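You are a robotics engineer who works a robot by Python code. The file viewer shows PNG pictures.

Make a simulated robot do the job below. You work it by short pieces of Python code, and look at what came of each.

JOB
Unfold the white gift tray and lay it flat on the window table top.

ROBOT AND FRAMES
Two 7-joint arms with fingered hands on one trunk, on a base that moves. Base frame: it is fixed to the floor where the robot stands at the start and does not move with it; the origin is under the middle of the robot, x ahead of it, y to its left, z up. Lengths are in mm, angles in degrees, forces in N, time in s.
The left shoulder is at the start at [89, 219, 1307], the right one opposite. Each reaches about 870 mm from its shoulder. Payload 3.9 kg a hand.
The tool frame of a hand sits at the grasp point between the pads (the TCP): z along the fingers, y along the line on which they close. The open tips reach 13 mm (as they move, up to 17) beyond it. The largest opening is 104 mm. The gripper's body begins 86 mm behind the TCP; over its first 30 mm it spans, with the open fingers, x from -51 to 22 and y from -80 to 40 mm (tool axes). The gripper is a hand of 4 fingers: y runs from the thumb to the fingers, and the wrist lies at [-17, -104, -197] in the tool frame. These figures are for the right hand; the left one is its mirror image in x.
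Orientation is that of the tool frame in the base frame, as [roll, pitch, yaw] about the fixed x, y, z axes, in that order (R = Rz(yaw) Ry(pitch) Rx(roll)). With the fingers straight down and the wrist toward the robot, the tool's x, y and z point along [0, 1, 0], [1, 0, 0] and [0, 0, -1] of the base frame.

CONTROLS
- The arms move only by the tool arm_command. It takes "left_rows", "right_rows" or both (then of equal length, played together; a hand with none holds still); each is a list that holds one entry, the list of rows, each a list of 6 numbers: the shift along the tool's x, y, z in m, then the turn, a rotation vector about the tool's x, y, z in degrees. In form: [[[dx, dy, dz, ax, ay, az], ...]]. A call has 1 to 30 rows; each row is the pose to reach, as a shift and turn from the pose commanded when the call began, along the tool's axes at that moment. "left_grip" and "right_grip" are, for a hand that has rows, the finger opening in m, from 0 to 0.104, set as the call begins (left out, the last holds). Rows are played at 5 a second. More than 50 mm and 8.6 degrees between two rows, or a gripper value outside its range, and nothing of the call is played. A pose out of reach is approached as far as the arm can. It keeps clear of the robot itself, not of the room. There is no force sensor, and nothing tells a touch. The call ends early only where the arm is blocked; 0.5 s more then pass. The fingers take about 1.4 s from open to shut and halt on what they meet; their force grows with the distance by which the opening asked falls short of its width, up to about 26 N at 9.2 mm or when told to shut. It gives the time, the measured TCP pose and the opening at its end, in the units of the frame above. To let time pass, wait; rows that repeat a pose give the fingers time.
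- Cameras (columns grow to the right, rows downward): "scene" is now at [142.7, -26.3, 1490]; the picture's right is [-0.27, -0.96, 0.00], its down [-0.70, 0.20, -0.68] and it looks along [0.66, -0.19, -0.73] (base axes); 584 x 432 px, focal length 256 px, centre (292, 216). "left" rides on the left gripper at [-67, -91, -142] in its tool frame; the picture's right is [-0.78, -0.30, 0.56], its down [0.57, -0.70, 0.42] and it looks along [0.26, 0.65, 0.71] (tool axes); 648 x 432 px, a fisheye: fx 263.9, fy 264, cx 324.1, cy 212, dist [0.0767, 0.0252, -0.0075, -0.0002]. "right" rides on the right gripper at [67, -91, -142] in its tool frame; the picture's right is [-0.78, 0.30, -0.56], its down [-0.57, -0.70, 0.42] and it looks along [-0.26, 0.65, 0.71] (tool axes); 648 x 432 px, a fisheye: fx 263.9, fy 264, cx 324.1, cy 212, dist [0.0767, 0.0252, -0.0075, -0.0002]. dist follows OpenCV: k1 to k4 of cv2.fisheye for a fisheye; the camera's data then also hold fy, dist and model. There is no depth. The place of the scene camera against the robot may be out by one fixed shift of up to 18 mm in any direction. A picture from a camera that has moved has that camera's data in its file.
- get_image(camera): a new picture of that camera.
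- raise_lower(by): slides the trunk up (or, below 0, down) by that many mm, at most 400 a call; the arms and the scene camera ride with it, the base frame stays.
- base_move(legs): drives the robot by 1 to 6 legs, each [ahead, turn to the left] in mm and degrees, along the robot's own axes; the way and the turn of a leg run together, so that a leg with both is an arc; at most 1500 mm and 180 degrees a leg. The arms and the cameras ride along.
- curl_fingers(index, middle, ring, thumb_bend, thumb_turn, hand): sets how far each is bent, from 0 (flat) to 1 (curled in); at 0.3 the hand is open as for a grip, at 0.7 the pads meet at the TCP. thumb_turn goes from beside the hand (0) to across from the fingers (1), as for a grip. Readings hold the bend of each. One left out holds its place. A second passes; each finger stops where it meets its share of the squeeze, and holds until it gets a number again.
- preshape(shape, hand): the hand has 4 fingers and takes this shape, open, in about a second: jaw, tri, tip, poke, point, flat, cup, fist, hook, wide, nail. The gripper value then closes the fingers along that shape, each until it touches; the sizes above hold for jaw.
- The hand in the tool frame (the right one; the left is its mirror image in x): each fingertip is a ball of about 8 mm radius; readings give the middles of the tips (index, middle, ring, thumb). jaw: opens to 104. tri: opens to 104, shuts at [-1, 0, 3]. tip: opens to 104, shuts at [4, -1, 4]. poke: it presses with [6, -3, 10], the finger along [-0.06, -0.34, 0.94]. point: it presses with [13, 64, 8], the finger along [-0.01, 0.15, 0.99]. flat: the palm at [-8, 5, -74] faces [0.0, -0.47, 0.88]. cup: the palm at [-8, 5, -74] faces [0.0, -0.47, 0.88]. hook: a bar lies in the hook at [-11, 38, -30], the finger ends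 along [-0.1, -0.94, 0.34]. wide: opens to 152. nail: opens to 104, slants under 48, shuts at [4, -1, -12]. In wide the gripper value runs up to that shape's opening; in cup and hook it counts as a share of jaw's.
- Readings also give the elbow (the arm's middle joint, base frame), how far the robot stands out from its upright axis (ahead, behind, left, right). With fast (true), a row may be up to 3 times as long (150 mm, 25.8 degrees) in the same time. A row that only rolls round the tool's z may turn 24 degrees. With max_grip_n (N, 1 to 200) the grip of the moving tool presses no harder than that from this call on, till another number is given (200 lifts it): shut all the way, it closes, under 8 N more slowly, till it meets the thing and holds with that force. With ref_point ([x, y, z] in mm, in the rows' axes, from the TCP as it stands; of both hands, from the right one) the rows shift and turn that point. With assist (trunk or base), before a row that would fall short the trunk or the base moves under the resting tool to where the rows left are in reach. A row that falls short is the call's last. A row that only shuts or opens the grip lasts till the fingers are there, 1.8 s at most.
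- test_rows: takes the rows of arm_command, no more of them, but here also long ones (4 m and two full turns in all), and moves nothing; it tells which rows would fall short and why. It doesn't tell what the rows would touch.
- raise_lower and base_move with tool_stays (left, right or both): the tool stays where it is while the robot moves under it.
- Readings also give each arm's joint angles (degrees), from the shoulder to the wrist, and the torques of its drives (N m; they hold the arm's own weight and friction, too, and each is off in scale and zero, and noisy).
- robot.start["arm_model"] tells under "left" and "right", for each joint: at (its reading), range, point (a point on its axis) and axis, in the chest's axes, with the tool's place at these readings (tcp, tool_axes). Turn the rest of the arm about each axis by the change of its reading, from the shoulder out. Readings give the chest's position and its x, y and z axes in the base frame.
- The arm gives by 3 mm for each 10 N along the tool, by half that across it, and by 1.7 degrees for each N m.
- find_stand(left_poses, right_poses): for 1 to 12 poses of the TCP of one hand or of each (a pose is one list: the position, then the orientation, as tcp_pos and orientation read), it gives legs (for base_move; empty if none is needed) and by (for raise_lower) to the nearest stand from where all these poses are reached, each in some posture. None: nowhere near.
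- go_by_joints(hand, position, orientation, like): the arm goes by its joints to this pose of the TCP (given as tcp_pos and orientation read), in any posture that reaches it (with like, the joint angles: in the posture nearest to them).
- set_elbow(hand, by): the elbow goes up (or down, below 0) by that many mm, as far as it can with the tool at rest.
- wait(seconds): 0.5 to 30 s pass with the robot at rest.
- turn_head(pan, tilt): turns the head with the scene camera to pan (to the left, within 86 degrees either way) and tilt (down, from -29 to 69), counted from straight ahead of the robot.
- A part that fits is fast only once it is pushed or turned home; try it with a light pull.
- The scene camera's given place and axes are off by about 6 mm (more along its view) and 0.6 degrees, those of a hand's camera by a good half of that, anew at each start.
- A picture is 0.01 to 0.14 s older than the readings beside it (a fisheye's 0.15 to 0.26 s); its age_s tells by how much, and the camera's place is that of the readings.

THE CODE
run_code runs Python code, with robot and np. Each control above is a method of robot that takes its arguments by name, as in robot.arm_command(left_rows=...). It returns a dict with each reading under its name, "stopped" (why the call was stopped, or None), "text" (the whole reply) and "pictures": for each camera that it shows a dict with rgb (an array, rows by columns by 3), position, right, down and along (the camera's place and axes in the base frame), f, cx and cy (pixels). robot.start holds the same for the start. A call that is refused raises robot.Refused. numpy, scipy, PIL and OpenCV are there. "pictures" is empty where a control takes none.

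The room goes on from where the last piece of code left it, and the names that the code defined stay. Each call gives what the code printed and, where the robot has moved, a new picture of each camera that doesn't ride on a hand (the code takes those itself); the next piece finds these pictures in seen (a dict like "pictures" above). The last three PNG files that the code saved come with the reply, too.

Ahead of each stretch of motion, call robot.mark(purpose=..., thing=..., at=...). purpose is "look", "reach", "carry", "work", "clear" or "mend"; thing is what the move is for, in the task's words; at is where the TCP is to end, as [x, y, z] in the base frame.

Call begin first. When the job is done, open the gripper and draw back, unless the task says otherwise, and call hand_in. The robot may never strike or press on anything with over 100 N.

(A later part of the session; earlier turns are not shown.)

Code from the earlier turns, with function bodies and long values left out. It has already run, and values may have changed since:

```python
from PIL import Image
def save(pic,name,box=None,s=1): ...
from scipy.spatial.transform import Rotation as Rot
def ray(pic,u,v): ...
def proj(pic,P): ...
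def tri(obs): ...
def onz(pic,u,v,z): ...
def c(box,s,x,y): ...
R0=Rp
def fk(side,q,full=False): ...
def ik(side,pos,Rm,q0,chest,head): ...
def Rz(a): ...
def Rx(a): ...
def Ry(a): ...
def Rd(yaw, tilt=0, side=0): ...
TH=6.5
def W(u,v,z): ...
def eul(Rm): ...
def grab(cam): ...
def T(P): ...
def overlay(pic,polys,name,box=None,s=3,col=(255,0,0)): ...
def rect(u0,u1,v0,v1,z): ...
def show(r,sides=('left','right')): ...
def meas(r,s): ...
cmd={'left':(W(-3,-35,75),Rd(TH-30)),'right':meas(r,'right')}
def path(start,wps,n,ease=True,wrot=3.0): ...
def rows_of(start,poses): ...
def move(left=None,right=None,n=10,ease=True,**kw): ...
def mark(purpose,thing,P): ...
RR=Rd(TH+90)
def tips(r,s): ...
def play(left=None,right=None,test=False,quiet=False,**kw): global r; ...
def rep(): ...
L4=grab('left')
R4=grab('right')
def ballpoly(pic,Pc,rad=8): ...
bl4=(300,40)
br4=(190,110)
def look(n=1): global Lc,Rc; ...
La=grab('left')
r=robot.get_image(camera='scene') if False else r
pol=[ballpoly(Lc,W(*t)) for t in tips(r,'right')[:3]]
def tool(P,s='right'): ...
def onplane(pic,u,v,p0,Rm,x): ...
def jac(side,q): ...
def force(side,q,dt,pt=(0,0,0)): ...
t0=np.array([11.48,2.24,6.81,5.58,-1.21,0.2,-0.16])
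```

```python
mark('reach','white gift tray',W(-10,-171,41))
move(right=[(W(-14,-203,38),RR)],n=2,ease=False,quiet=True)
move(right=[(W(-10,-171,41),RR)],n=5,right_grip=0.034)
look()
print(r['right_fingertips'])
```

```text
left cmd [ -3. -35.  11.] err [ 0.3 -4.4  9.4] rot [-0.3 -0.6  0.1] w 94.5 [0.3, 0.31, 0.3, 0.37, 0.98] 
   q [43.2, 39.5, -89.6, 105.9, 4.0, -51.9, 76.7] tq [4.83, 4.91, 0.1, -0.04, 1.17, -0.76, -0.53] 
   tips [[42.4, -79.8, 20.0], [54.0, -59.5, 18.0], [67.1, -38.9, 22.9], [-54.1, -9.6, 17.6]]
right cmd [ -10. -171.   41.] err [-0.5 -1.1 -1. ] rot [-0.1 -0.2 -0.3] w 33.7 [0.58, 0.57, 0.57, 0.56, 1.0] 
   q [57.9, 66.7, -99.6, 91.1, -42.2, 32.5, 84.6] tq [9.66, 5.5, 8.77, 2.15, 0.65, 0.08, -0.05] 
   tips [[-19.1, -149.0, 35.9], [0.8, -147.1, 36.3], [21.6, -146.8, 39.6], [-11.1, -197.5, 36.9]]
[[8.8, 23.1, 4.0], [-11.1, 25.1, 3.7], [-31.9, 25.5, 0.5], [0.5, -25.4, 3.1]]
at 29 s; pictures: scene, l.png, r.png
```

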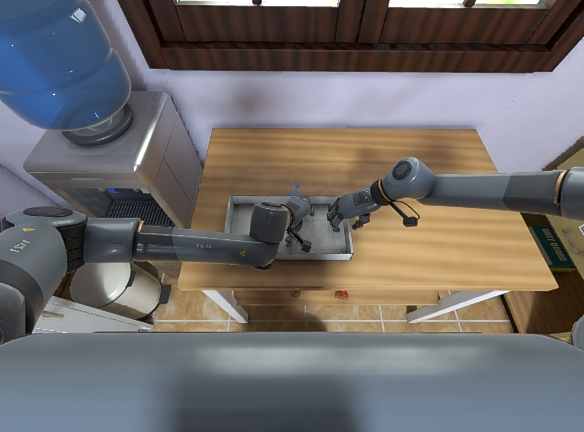

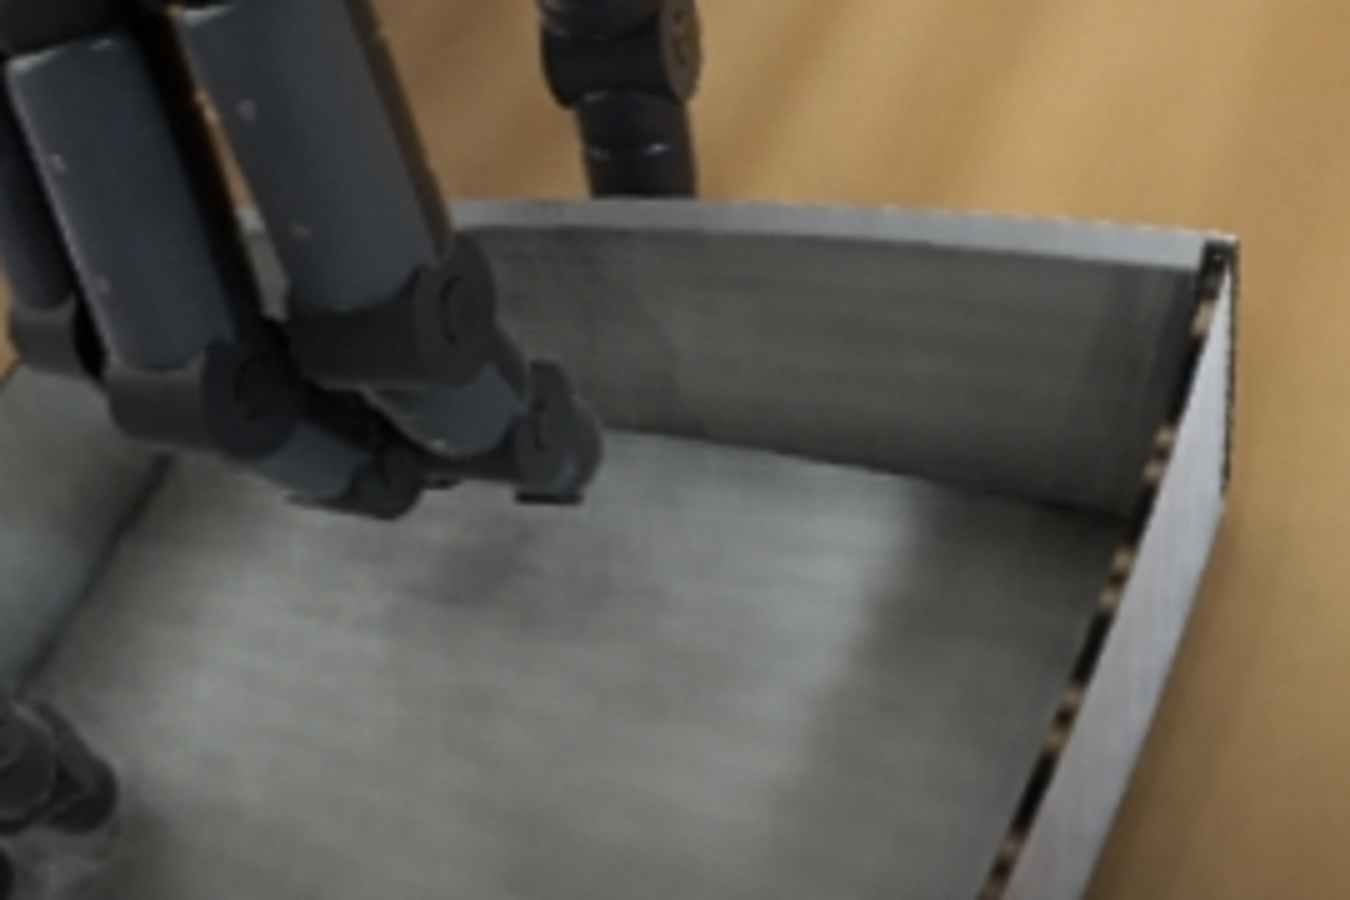

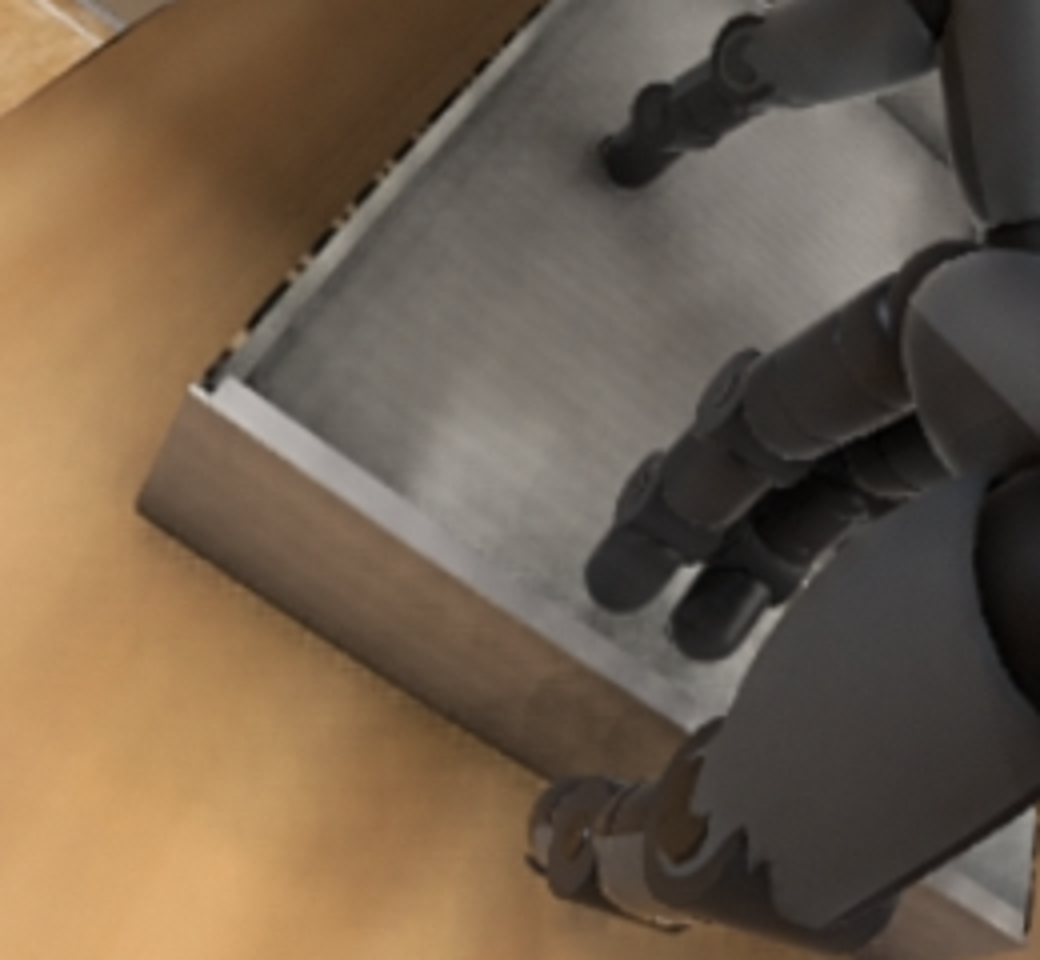

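```python
mark('work','white gift tray',W(-10,-172,43))
play(right=[cmd['right']],right_grip=0.0,max_grip_n=15)
La=grab('left');save(La,'la.png',(300,40,570,220),5)
def about(Pw,Rm,tp): return (Pw-Rm@np.array(tp,float),Rm)   # pose that puts tool point tp at Pw
move(right=[about(W(-10,-171,37.5+2.0*a/25),Rd(TH+90,a),(0,0,3.5)) for a in (8,16,25)],n=8)
look()
```

```text
left cmd [ -3. -35.  11.] err [-0.2 -3.4  9.2] rot [-0.3 -0.5 -0.1] w 94.0 [0.3, 0.3, 0.3, 0.4, 0.98] 
   q [43.2, 39.7, -89.6, 106.0, 4.1, -51.8, 76.5] tq [5.45, 4.11, 0.44, -0.34, 0.98, -0.62, -0.38] 
   tips [[41.8, -79.0, 19.7], [54.5, -58.9, 18.4], [66.6, -38.2, 22.6], [-53.0, -8.2, 16.5]]
right cmd [ -10. -171.   41.] err [-0.9 -1.5 -1.2] rot [-0.  -0.3  0. ] w 1.3 [0.7, 0.71, 0.71, 0.67, 1.0] 
   q [57.8, 66.7, -99.5, 91.1, -42.2, 32.6, 84.4] tq [9.83, 5.25, 9.4, 2.16, 0.88, 0.09, 0.05] 
   tips [[-17.3, -167.1, 36.2], [0.2, -166.6, 36.5], [19.2, -167.6, 38.4], [-10.9, -185.2, 36.2]]
left cmd [ -3. -35.  11.] err [ 0.1 -3.3  9.2] rot [-0.1 -0.4 -0.1] w 93.5 [0.3, 0.3, 0.3, 0.4, 0.98] 
   q [43.2, 39.7, -89.6, 106.0, 4.2, -51.8, 76.5] tq [5.68, 4.09, 0.25, -0.3, 0.86, -0.7, -0.42] 
   tips [[42.1, -78.9, 19.4], [54.8, -58.8, 18.2], [66.9, -38.1, 22.5], [-52.7, -8.2, 16.7]]
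right cmd [ -10.  -172.5   42.7] err [-0.3 -0.7 -1. ] rot [-0.6 -0.3 -0. ] w 1.4 [0.69, 0.7, 0.7, 0.66, 1.0] 
   q [36.6, 64.4, -81.3, 81.4, -18.3, 49.2, 53.4] tq [10.12, 6.28, 10.14, 5.65, 1.2, 1.2, 0.15] 
   tips [[-17.1, -165.5, 39.6], [0.7, -165.5, 41.1], [19.6, -165.0, 43.1], [-10.3, -184.0, 35.6]]
at 34 s; pictures: scene, la.png, l.png, r.png
```

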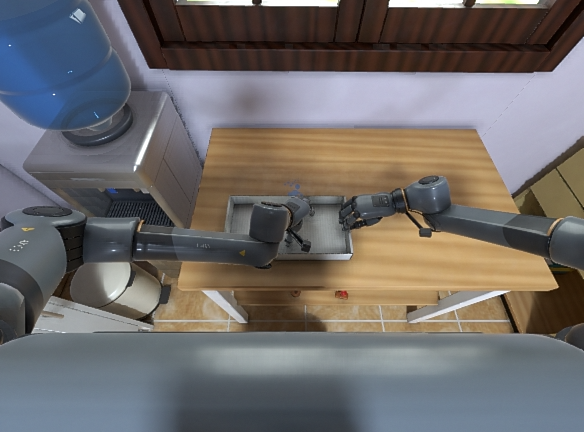

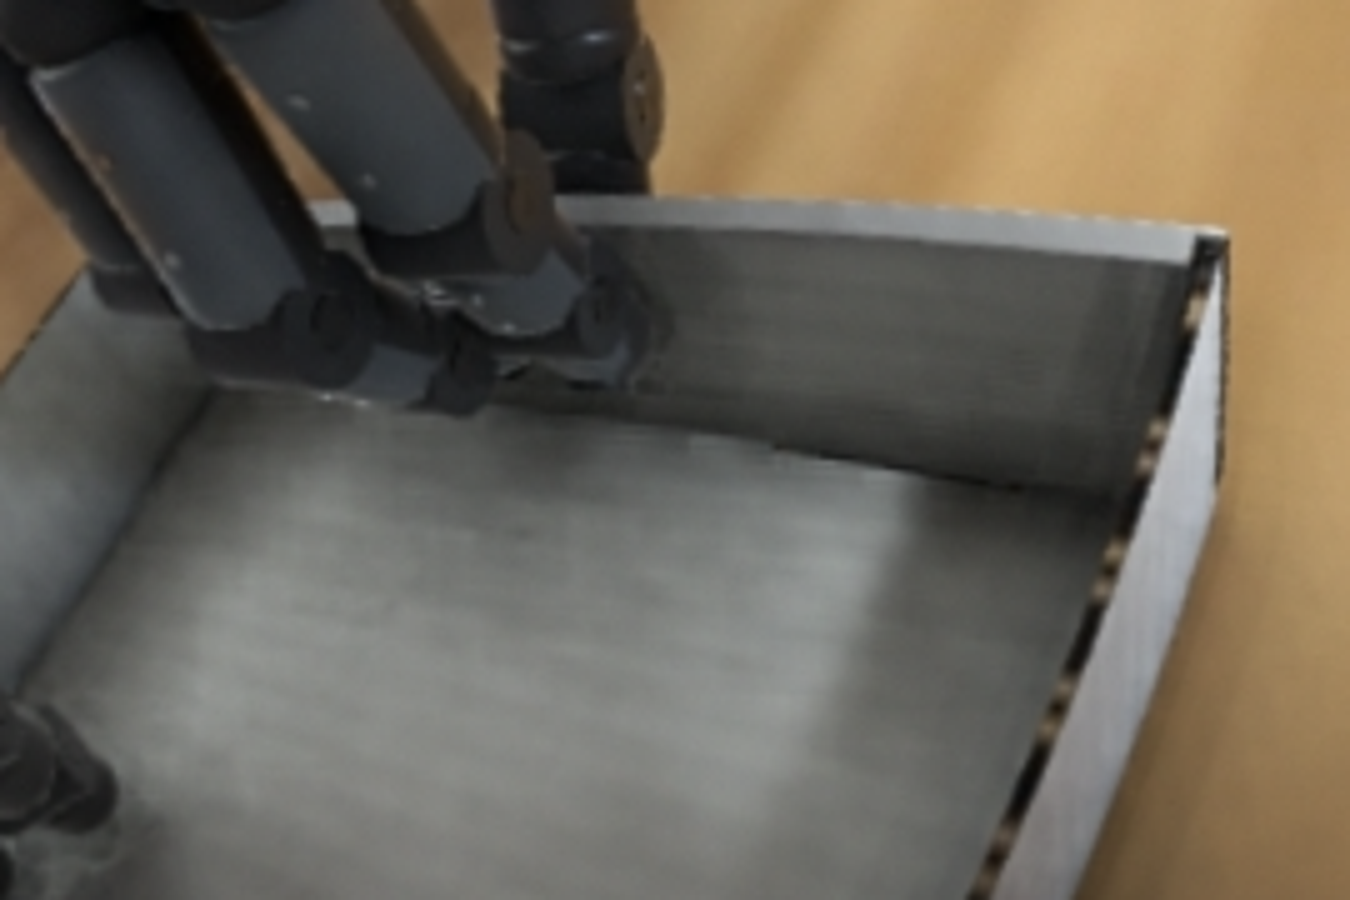

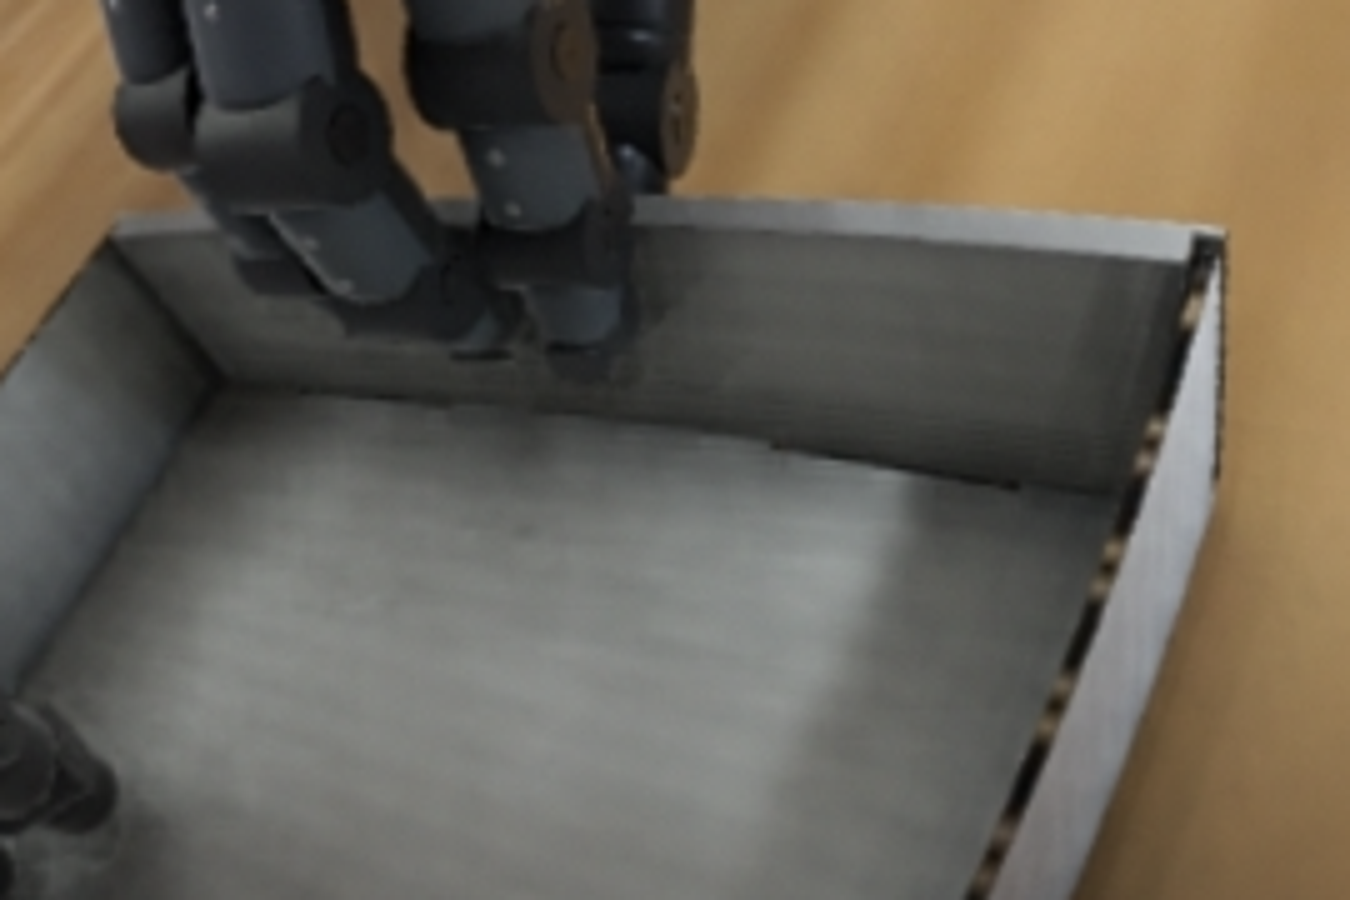

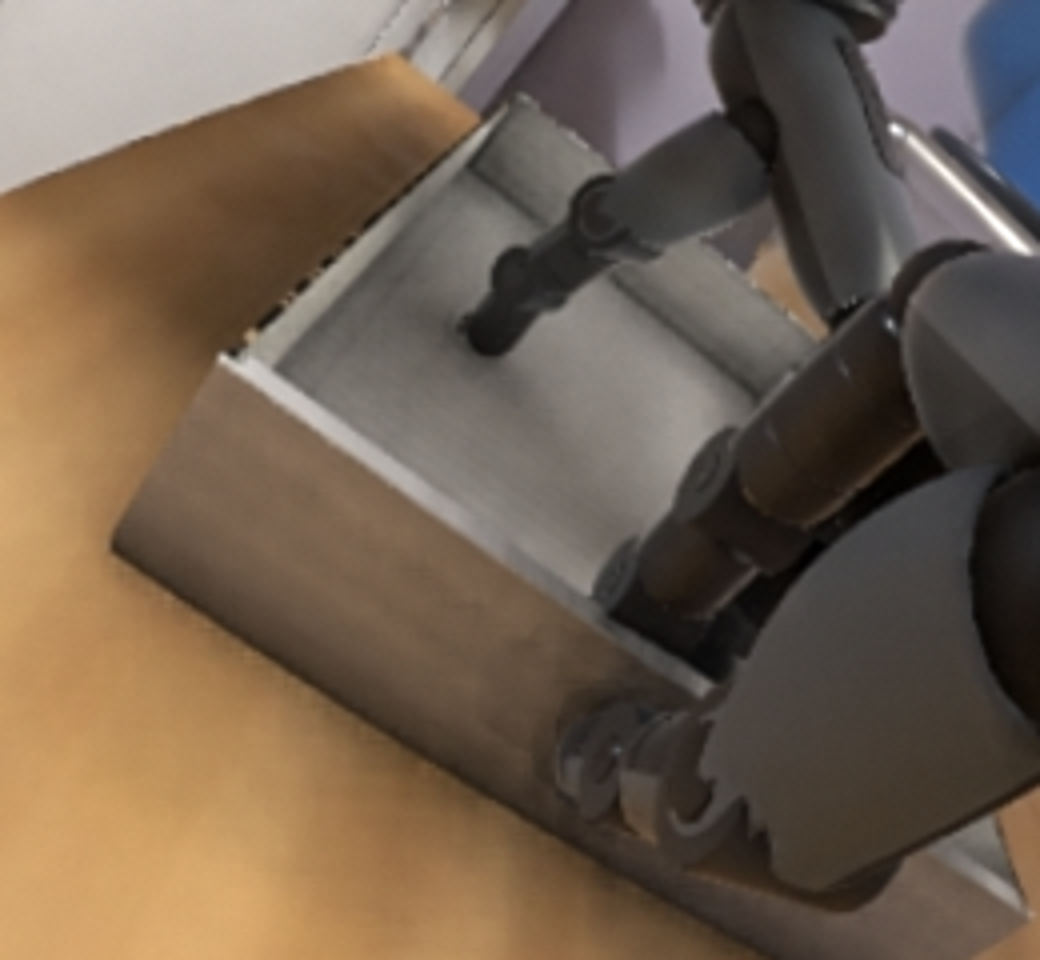

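```python
mark('work','white gift tray',W(-10,-186,32))
tp=(-11,18,4)
move(right=[about(W(1,-166,38),Rd(TH+90,20),(-11,10,4))],n=2,right_grip=0.02,quiet=True)
move(right=[about(W(1,-161,31),Rd(TH+90,8),tp)],n=4)
tq0=np.array(r['right_joint torques'])
move(right=[about(W(1,-168,31),Rd(TH+90,8),tp)],n=3)
print(force('right',r['right_joint angles'],np.array(r['right_joint torques'])-tq0,tp),r['right_fingertips'])
look()
```

```text
left cmd [ -3. -35.  11.] err [-0.3 -3.1  9.3] rot [-0.2 -0.5 -0. ] w 93.3 [0.3, 0.3, 0.3, 0.4, 0.98] 
   q [43.2, 39.7, -89.6, 106.0, 4.2, -51.8, 76.5] tq [5.71, 3.93, 0.31, -0.52, 0.89, -0.65, -0.43] 
   tips [[41.7, -78.6, 19.6], [54.4, -58.5, 18.4], [66.5, -37.7, 22.7], [-53.2, -8.0, 16.7]]
right cmd [ -10.  -179.4   32.5] err [-0.2  0.6  0.3] rot [ 0.   0.2 -0.2] w 22.1 [0.63, 0.62, 0.62, 0.61, 1.0] 
   q [47.9, 67.0, -91.3, 87.2, -32.7, 37.7, 70.7] tq [9.04, 6.7, 8.98, 1.88, 0.7, 0.35, -0.05] 
   tips [[-18.6, -160.1, 32.2], [1.2, -160.5, 31.5], [20.2, -161.2, 35.2], [-10.3, -197.5, 27.9]]
left cmd [ -3. -35.  11.] err [-0.1 -3.1  9.2] rot [-0.2 -0.3 -0.1] w 93.3 [0.3, 0.3, 0.3, 0.4, 0.98] 
   q [43.4, 39.6, -89.7, 105.9, 4.5, -51.8, 76.4] tq [4.99, 5.2, 0.7, -0.2, 0.97, -0.67, -0.37] 
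   tips [[41.8, -78.7, 19.4], [54.6, -58.6, 18.1], [66.7, -37.9, 22.3], [-53.0, -9.7, 17.9]]
right cmd [ -10.  -186.4   32.5] err [0.5 1.5 0.7] rot [0.2 0.  0.2] w 22.0 [0.61, 0.61, 0.61, 0.61, 1.0] 
   q [47.5, 67.4, -90.9, 86.8, -32.3, 38.6, 69.8] tq [8.6, 8.8, 7.5, -0.47, 0.36, 0.11, -0.05] 
   tips [[-18.7, -165.8, 32.0], [1.5, -165.4, 31.8], [21.1, -165.1, 34.8], [-9.4, -203.6, 28.2]]
(array([ 0.8, -3.8, -2.1]), array([0.8])) [[9.1, 18.8, 3.9], [-11.1, 19.1, 4.2], [-30.7, 19.7, 1.2], [0.0, -19.2, 2.3]]
at 39 s; pictures: scene, l.png, r.png
```

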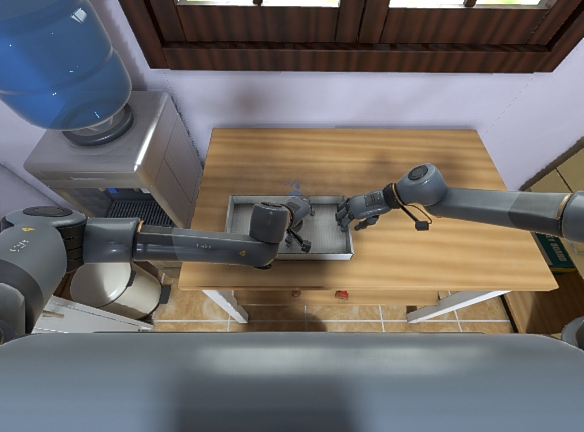

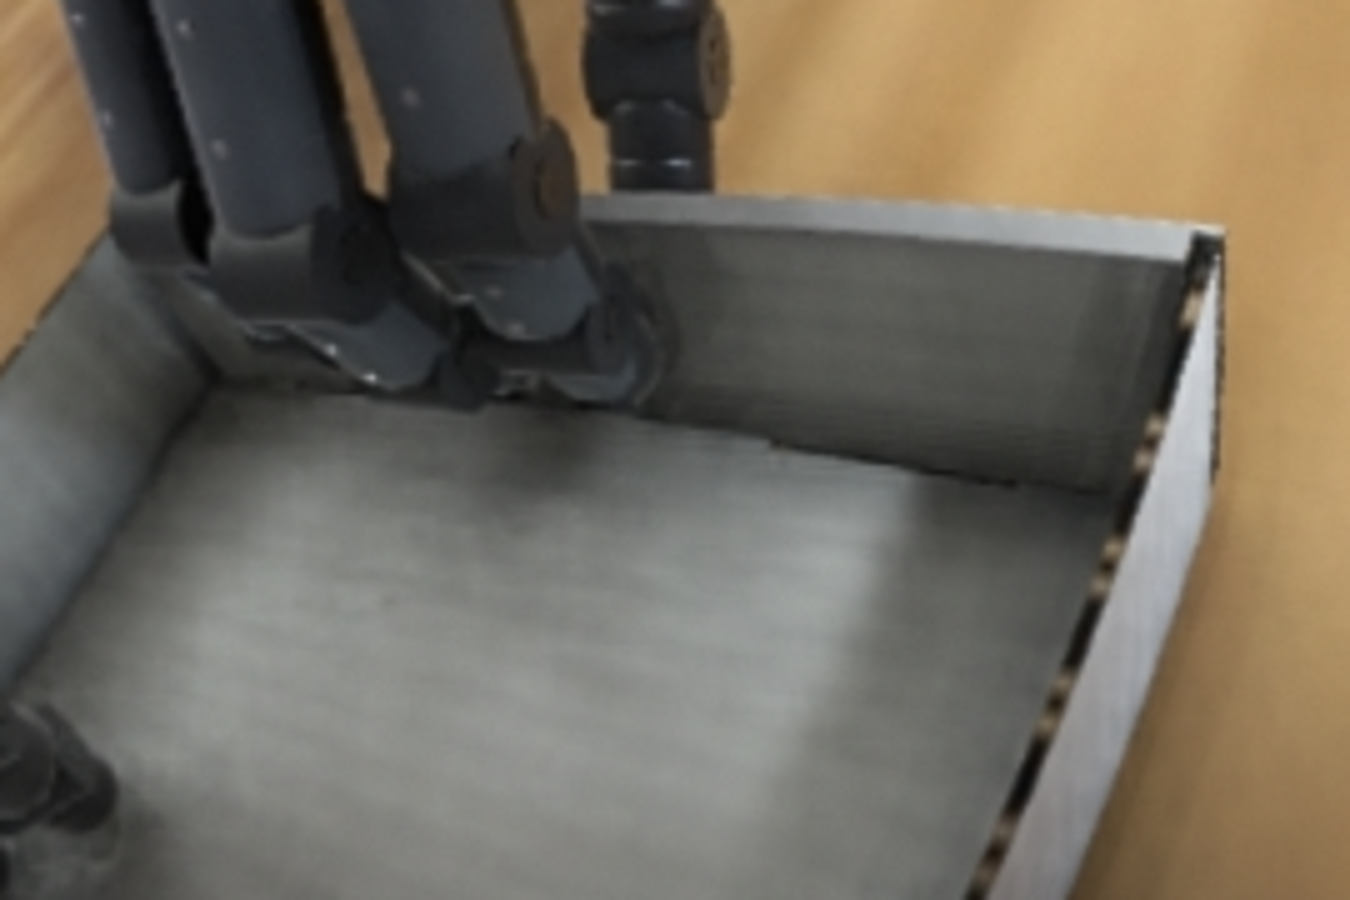

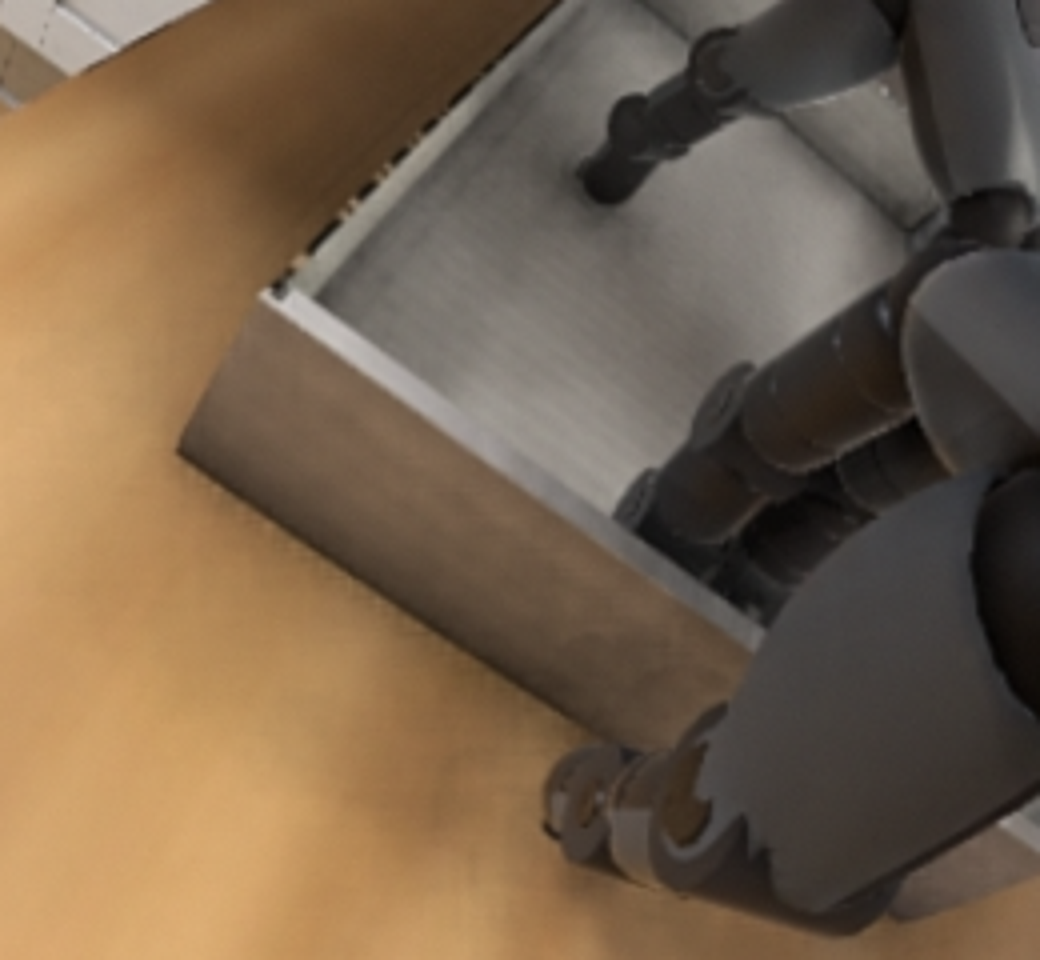

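```python
mark('work','white gift tray',W(-10,-189,42))
move(right=[about(W(1,-170.5,32),Rd(TH+90,8),tp),about(W(1,-171,40),Rd(TH+90,8),tp)],n=7)
print(force('right',r['right_joint angles'],np.array(r['right_joint torques'])-tq0,tp),r['right_fingertips'])
look()
```

```text
left cmd [ -3. -35.  11.] err [ 0.4 -4.7  9.4] rot [-0.3 -0.1 -0.2] w 93.4 [0.3, 0.3, 0.3, 0.4, 0.97] 
   q [43.4, 39.5, -89.7, 105.9, 4.7, -51.7, 76.3] tq [5.28, 6.17, -0.09, -1.27, 1.13, -1.35, -0.57] 
   tips [[42.3, -80.4, 19.5], [55.6, -61.2, 17.5], [67.2, -39.5, 22.3], [-52.5, -11.8, 18.0]]
right cmd [ -10.  -189.4   41.5] err [ 0.1  3.5 -1.4] rot [-0.   0.4  0.1] w 20.7 [0.62, 0.62, 0.62, 0.61, 1.0] 
   q [48.1, 68.3, -91.0, 87.8, -32.7, 38.9, 70.7] tq [9.52, 10.02, 8.74, -1.39, 0.56, 0.31, 0.03] 
   tips [[-17.3, -167.3, 38.9], [1.2, -167.7, 38.8], [21.5, -168.0, 43.0], [-9.9, -204.6, 35.2]]
(array([ 1.6, -5.8,  0.4]), array([0.9])) [[7.4, 18.2, 3.8], [-11.1, 17.8, 3.7], [-31.4, 18.1, -0.6], [0.0, -19.2, 2.3]]
at 41 s; pictures: scene, l.png, r.png
```

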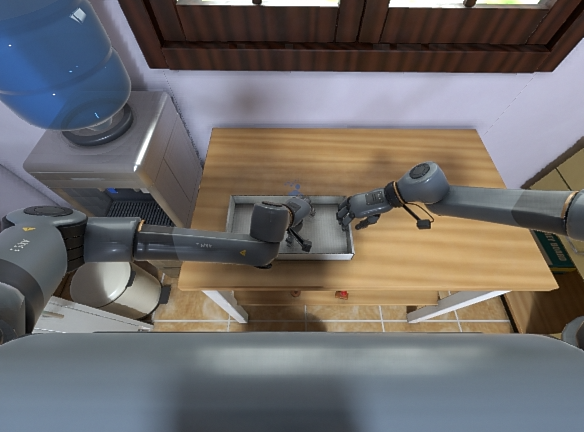

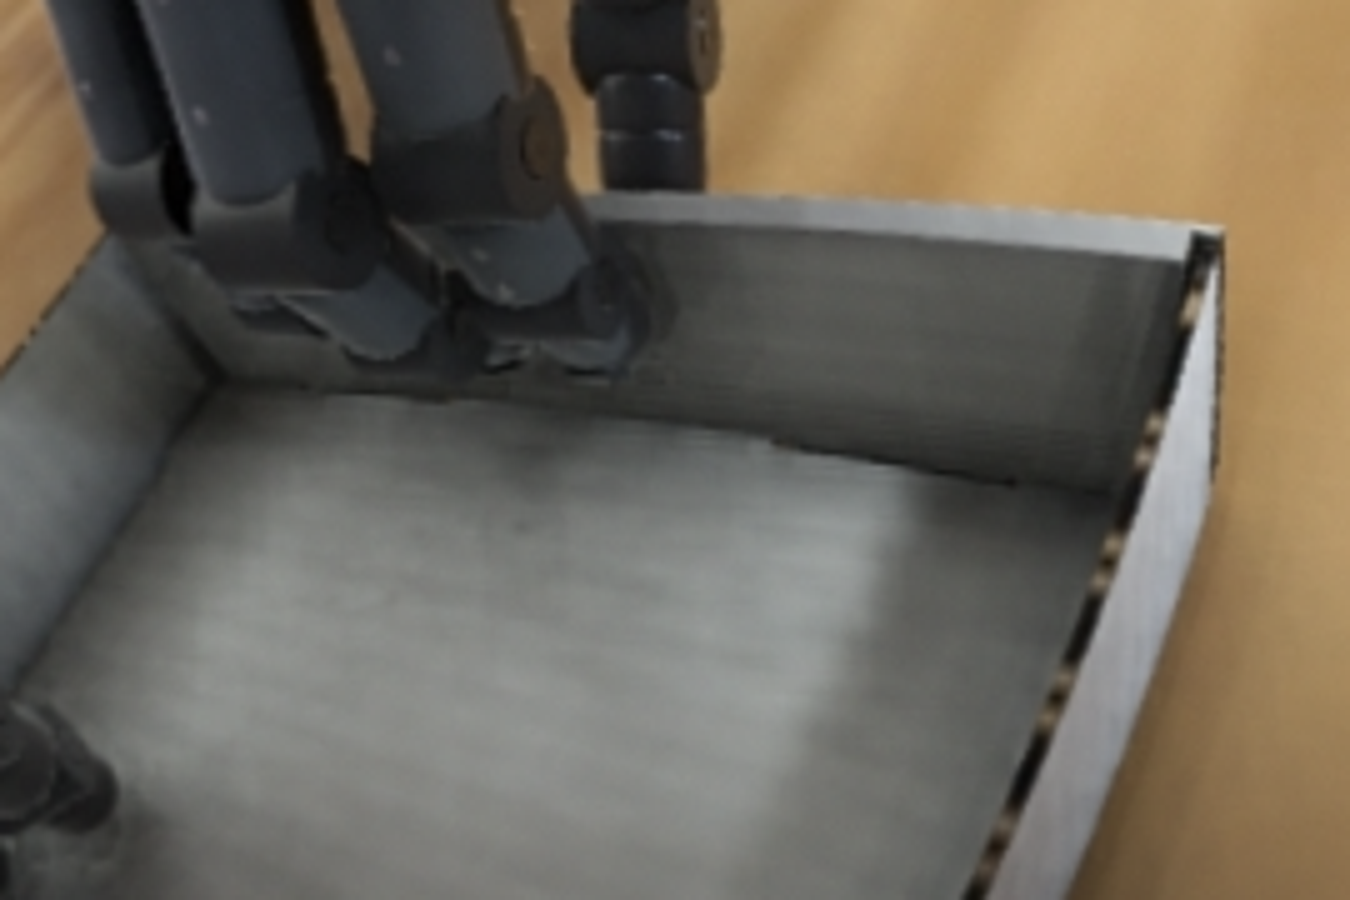

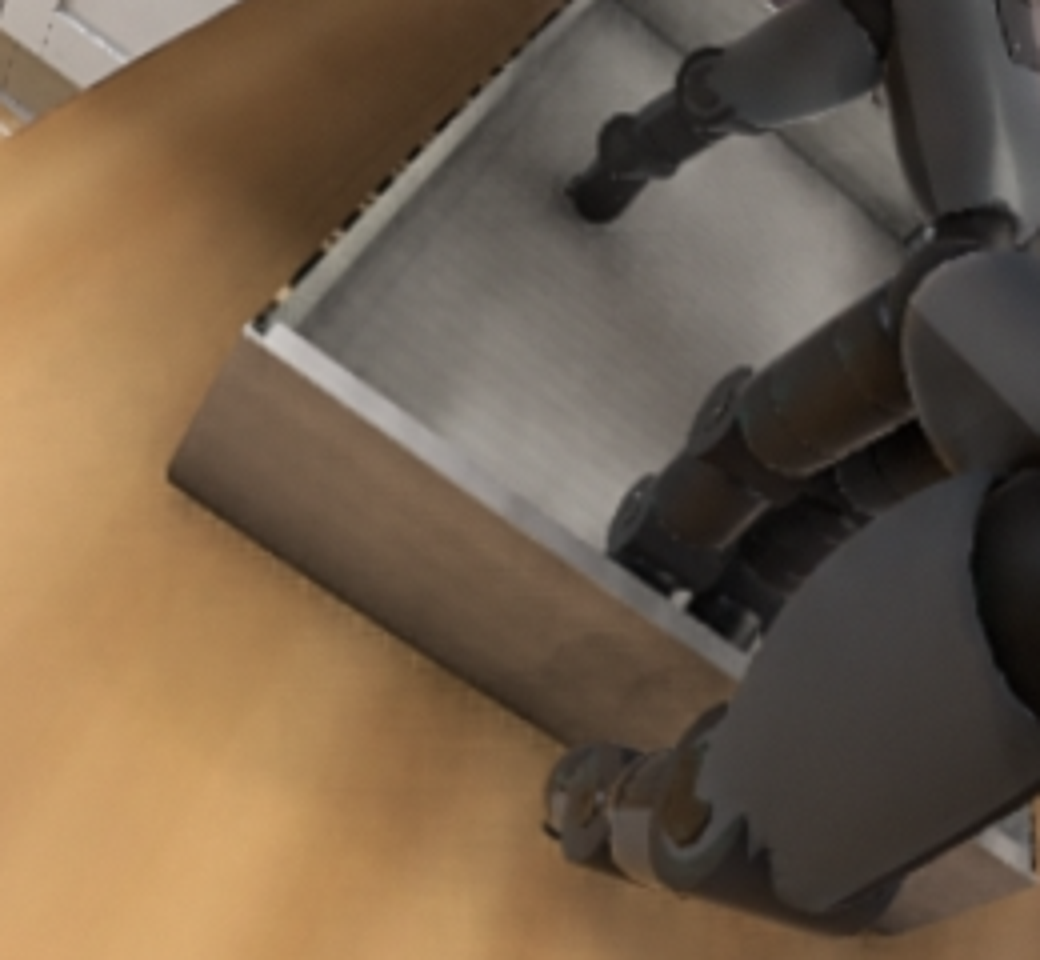

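```python
def Rv(a): return Rz(TH)@Ry(a)@Rz(-TH)   # turn about the tray's long axis
def Ru(a): return Rz(TH)@Rx(a)@Rz(-TH)   # turn about the tray's short axis
mark('work','white gift tray',W(-15,-176,38))
tpp=(-2,0,3.5)
move(right=[about(W(-12,-176,34),Rv(12)@Rd(TH+90,5),tpp)],n=5,max_grip_n=200)
r=robot.curl_fingers(index=0.5,middle=0.85,ring=0.85,thumb_bend=0.85,hand='right');rep();print(r['right_fingertips'])
look()
```

```text
left cmd [ -3. -35.  11.] err [ 0.6 -5.   9.3] rot [-0.2 -0.3 -0. ] w 93.3 [0.3, 0.3, 0.3, 0.4, 0.98] 
   q [43.3, 39.4, -89.6, 105.9, 4.5, -51.9, 76.5] tq [4.68, 5.5, -0.15, -0.6, 1.11, -1.08, -0.58] 
   tips [[42.6, -80.5, 19.6], [54.6, -60.8, 18.7], [67.3, -39.6, 22.5], [-53.1, -11.4, 17.9]]
right cmd [ -13.2 -176.3   37.8] err [-0.4  0.5  0.6] rot [ 0.  -0.2  0.1] w 20.7 [0.64, 0.63, 0.62, 0.62, 1.0] 
   q [55.0, 62.0, -96.8, 80.3, -33.7, 47.4, 82.5] tq [10.43, 6.03, 8.13, 1.23, 0.67, 0.37, -0.01] 
   tips [[-21.7, -158.1, 38.8], [-3.7, -158.7, 33.7], [17.6, -157.8, 34.1], [-14.4, -194.7, 34.5]]
left cmd [ -3. -35.  11.] err [ 0.9 -5.   9.2] rot [-0.2 -0.3 -0. ] w 93.3 [0.3, 0.3, 0.3, 0.4, 0.98] 
   q [43.3, 39.5, -89.6, 105.9, 4.4, -51.8, 76.5] tq [5.06, 5.49, -0.33, -0.66, 1.12, -1.01, -0.55] 
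   tips [[42.9, -80.6, 19.5], [54.9, -60.8, 18.6], [67.6, -39.7, 22.4], [-52.8, -11.5, 17.8]]
right cmd [ -13.2 -176.3   37.8] err [-0.1 -0.9 -1.8] rot [ 0.1 -0.5  0.6] w 26.7 [0.5, 0.71, 0.7, 0.67, 1.0] 
   q [55.0, 61.8, -96.8, 79.9, -33.8, 47.9, 81.8] tq [10.25, 4.71, 9.8, 2.13, 1.49, 0.5, 0.43] 
   tips [[-23.4, -144.6, 37.0], [-2.8, -168.4, 33.2], [16.5, -167.3, 32.0], [-16.1, -184.4, 34.7]]
[[9.7, 32.5, 3.9], [-11.0, 8.6, 1.4], [-30.1, 9.8, -1.2], [2.5, -7.3, 1.2]]
at 44 s; pictures: scene, l.png, r.png
```

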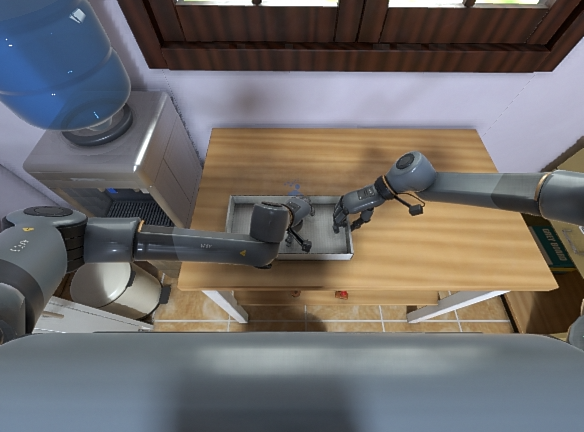

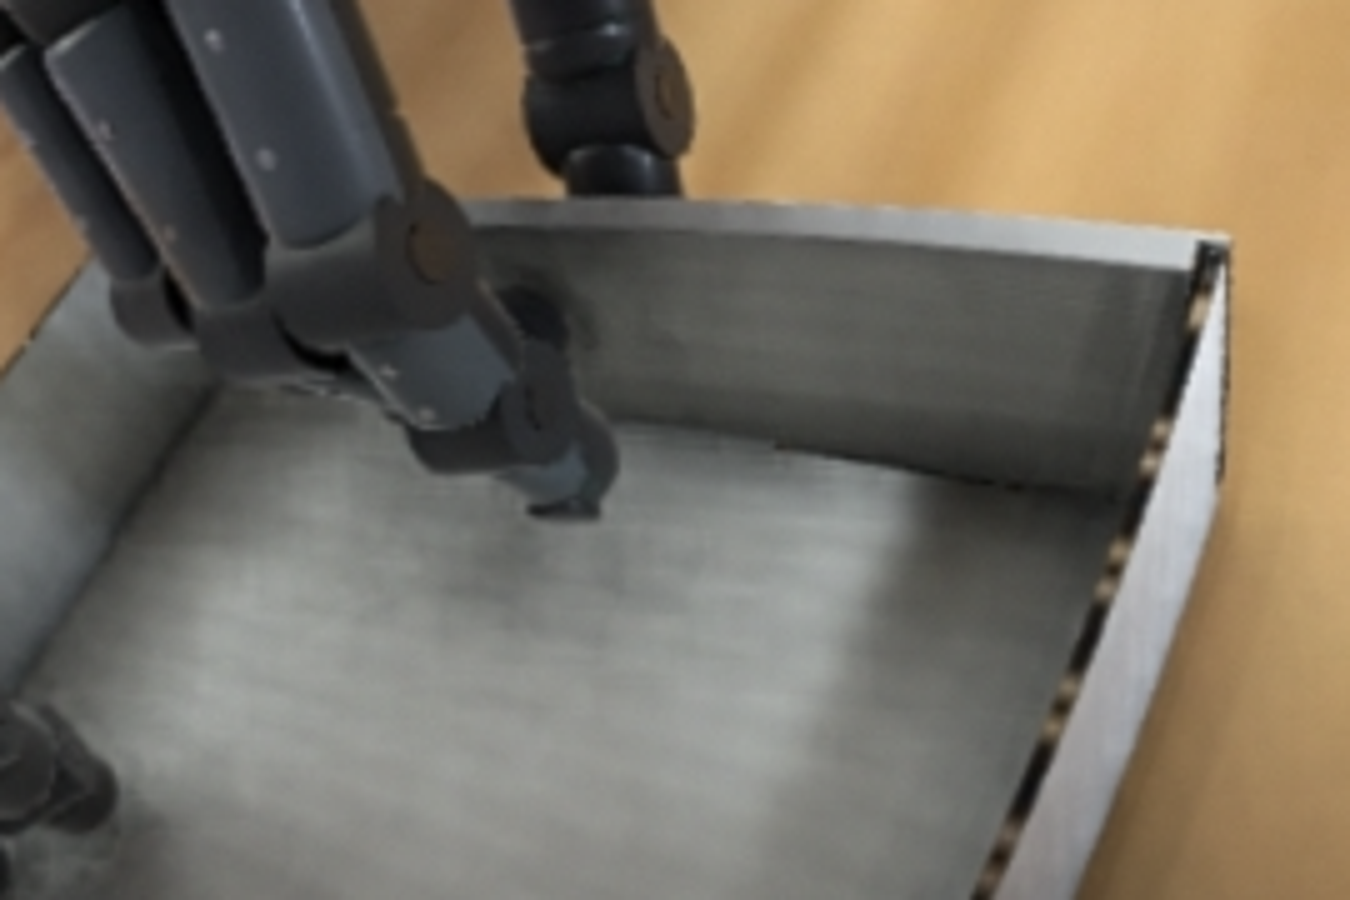

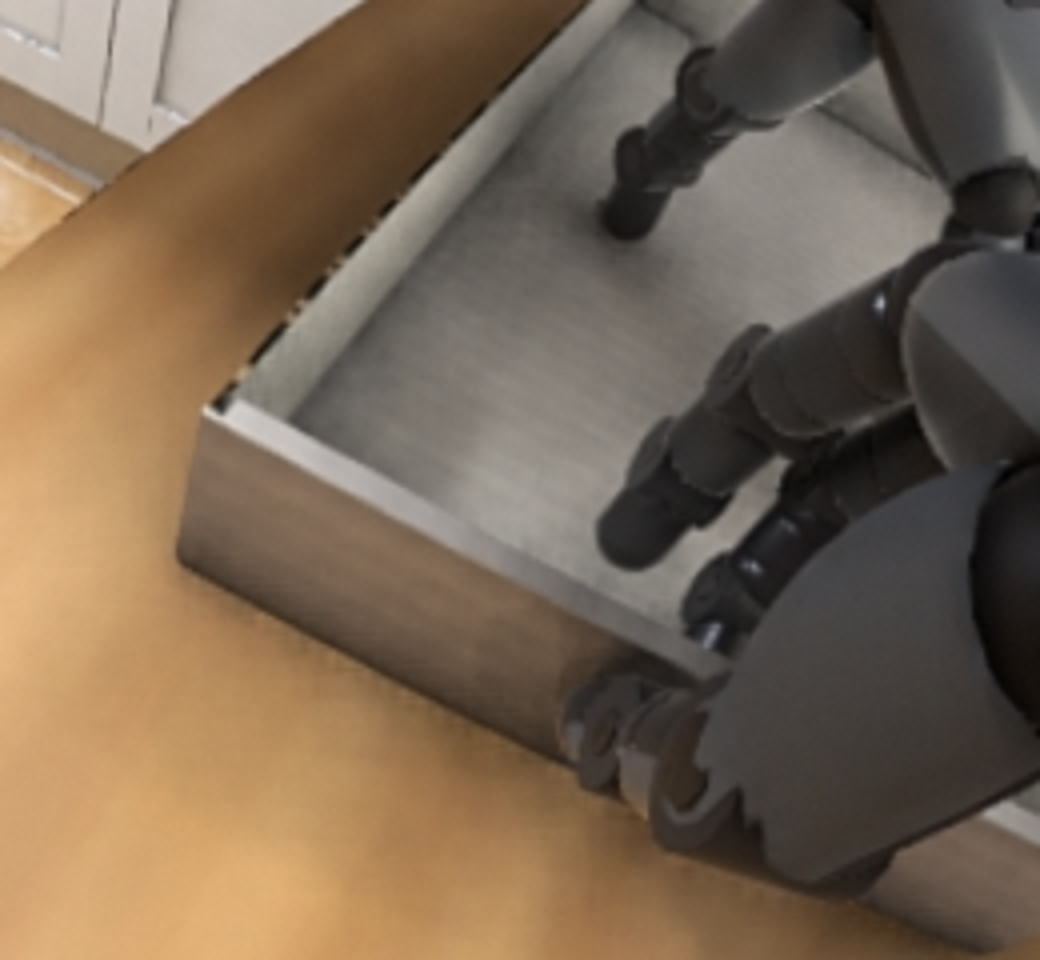

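```python
mark('work','white gift tray',W(-10,-176,38))
move(right=[about(W(-12,-176,34),Rv(a)@Rd(TH+90,5),tpp) for a in (2,-8,-18)],n=10)
print(r['right_fingertips'])
look()
```

```text
left cmd [ -3. -35.  11.] err [ 0.5 -3.3  9.7] rot [-0.2 -0.7 -0.2] w 93.7 [0.3, 0.3, 0.3, 0.4, 0.98] 
   q [43.3, 39.7, -89.7, 106.0, 4.1, -51.6, 76.3] tq [5.6, 4.53, 0.09, -0.05, 1.24, -0.52, -0.23] 
   tips [[42.3, -79.0, 20.2], [54.0, -58.3, 18.8], [67.2, -38.1, 23.3], [-53.8, -9.1, 17.5]]
right cmd [ -15.  -176.3   36.7] err [ 0.8 -1.6 -1.6] rot [-0.5  0.5  0.7] w 24.2 [0.5, 0.69, 0.69, 0.67, 1.0] 
   q [39.7, 73.0, -85.8, 99.9, -39.6, 19.6, 61.2] tq [8.22, 4.98, 10.4, 7.81, 1.01, 0.32, 0.27] 
   tips [[-23.4, -144.2, 31.1], [-3.6, -165.7, 37.2], [13.7, -166.0, 45.5], [-18.0, -183.3, 35.0]]
[[9.5, 33.7, 3.9], [-10.9, 11.9, 2.2], [-29.9, 11.6, -0.6], [3.8, -5.2, -1.5]]
at 47 s; pictures: scene, l.png, r.png
```

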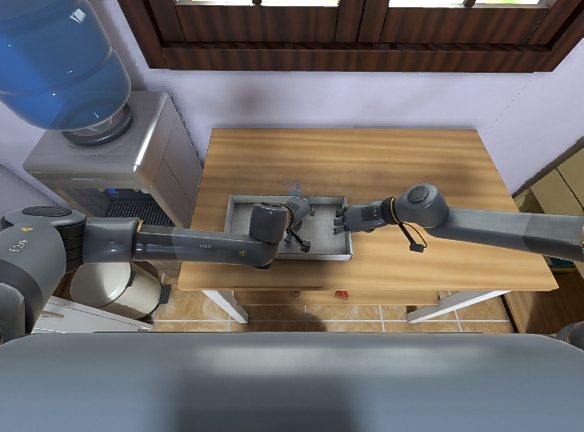

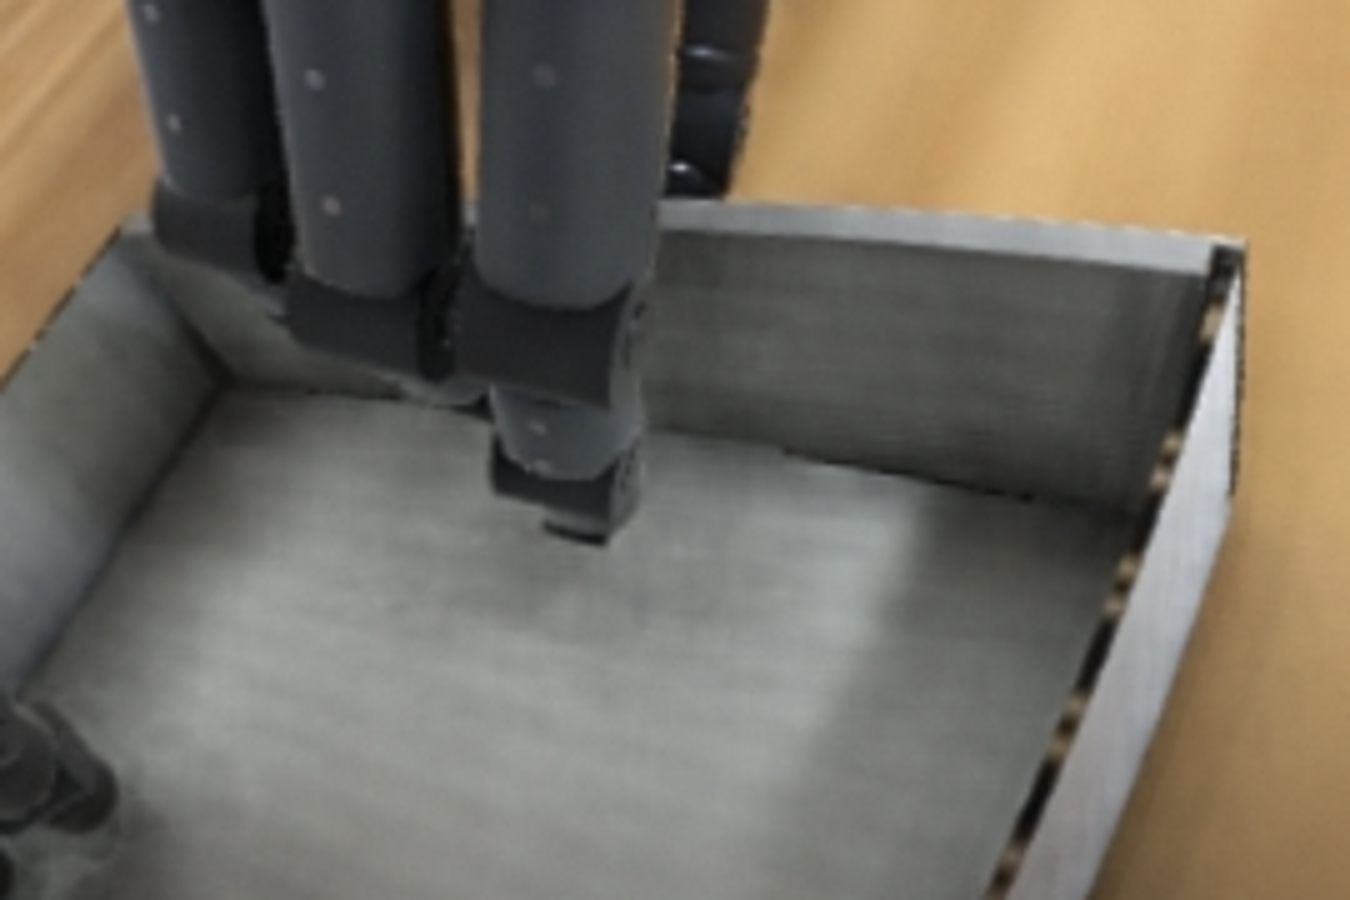

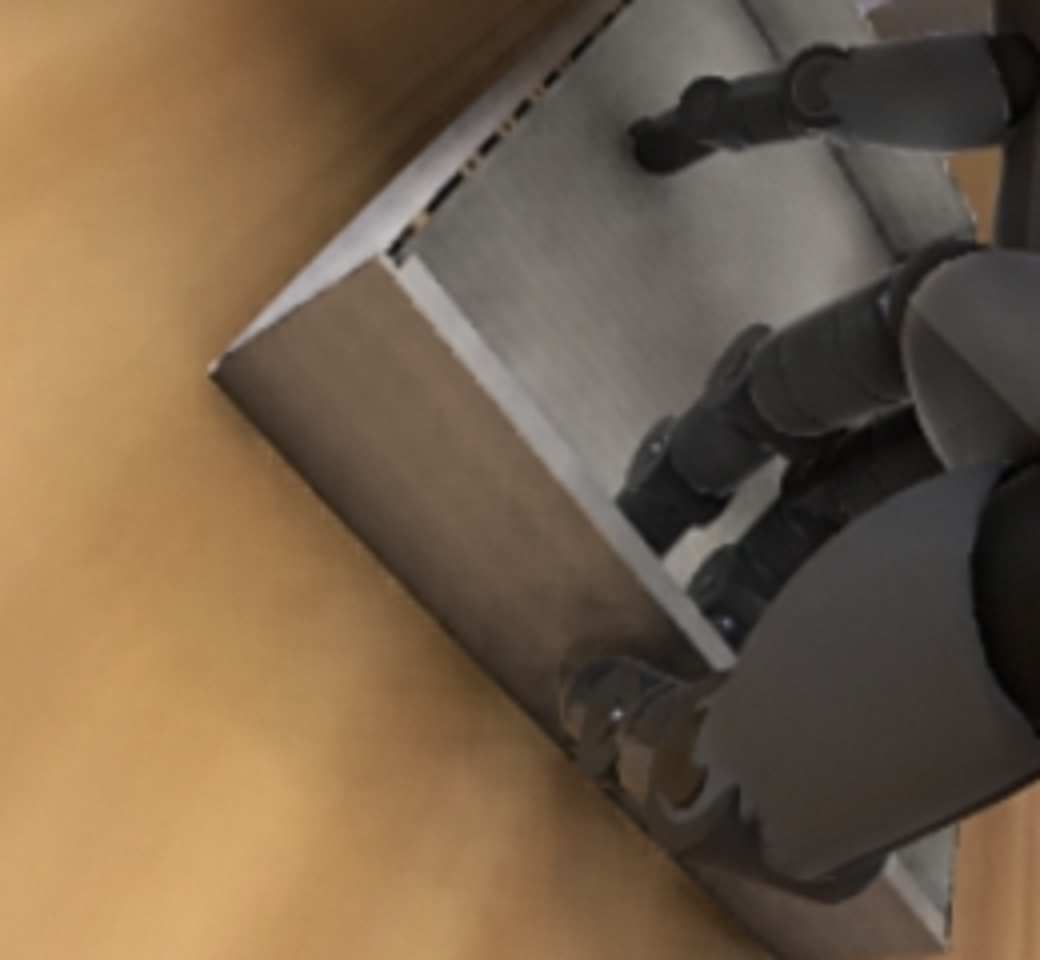

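```python
def enh(pic,box,s,name,lo=None,hi=None,gam=0.7):
    im=np.asarray(pic['rgb']).astype(float)[box[1]:box[3],box[0]:box[2]]
    lo=im.min() if lo is None else lo; hi=im.max() if hi is None else hi
    im=(np.clip((im-lo)/(hi-lo),0,1)**gam*255).astype(np.uint8)
    Image.fromarray(im).resize((int(im.shape[1]*s),int(im.shape[0]*s)),Image.LANCZOS).save(name)
enh(Rc,(215,130,295,195),15,'a.png')
enh(Lc,(500,75,560,150),14,'b.png')
enh(Lc,(435,110,535,155),13,'c.png')
```

```text
at 47 s; pictures: a.png, b.png, c.png
```

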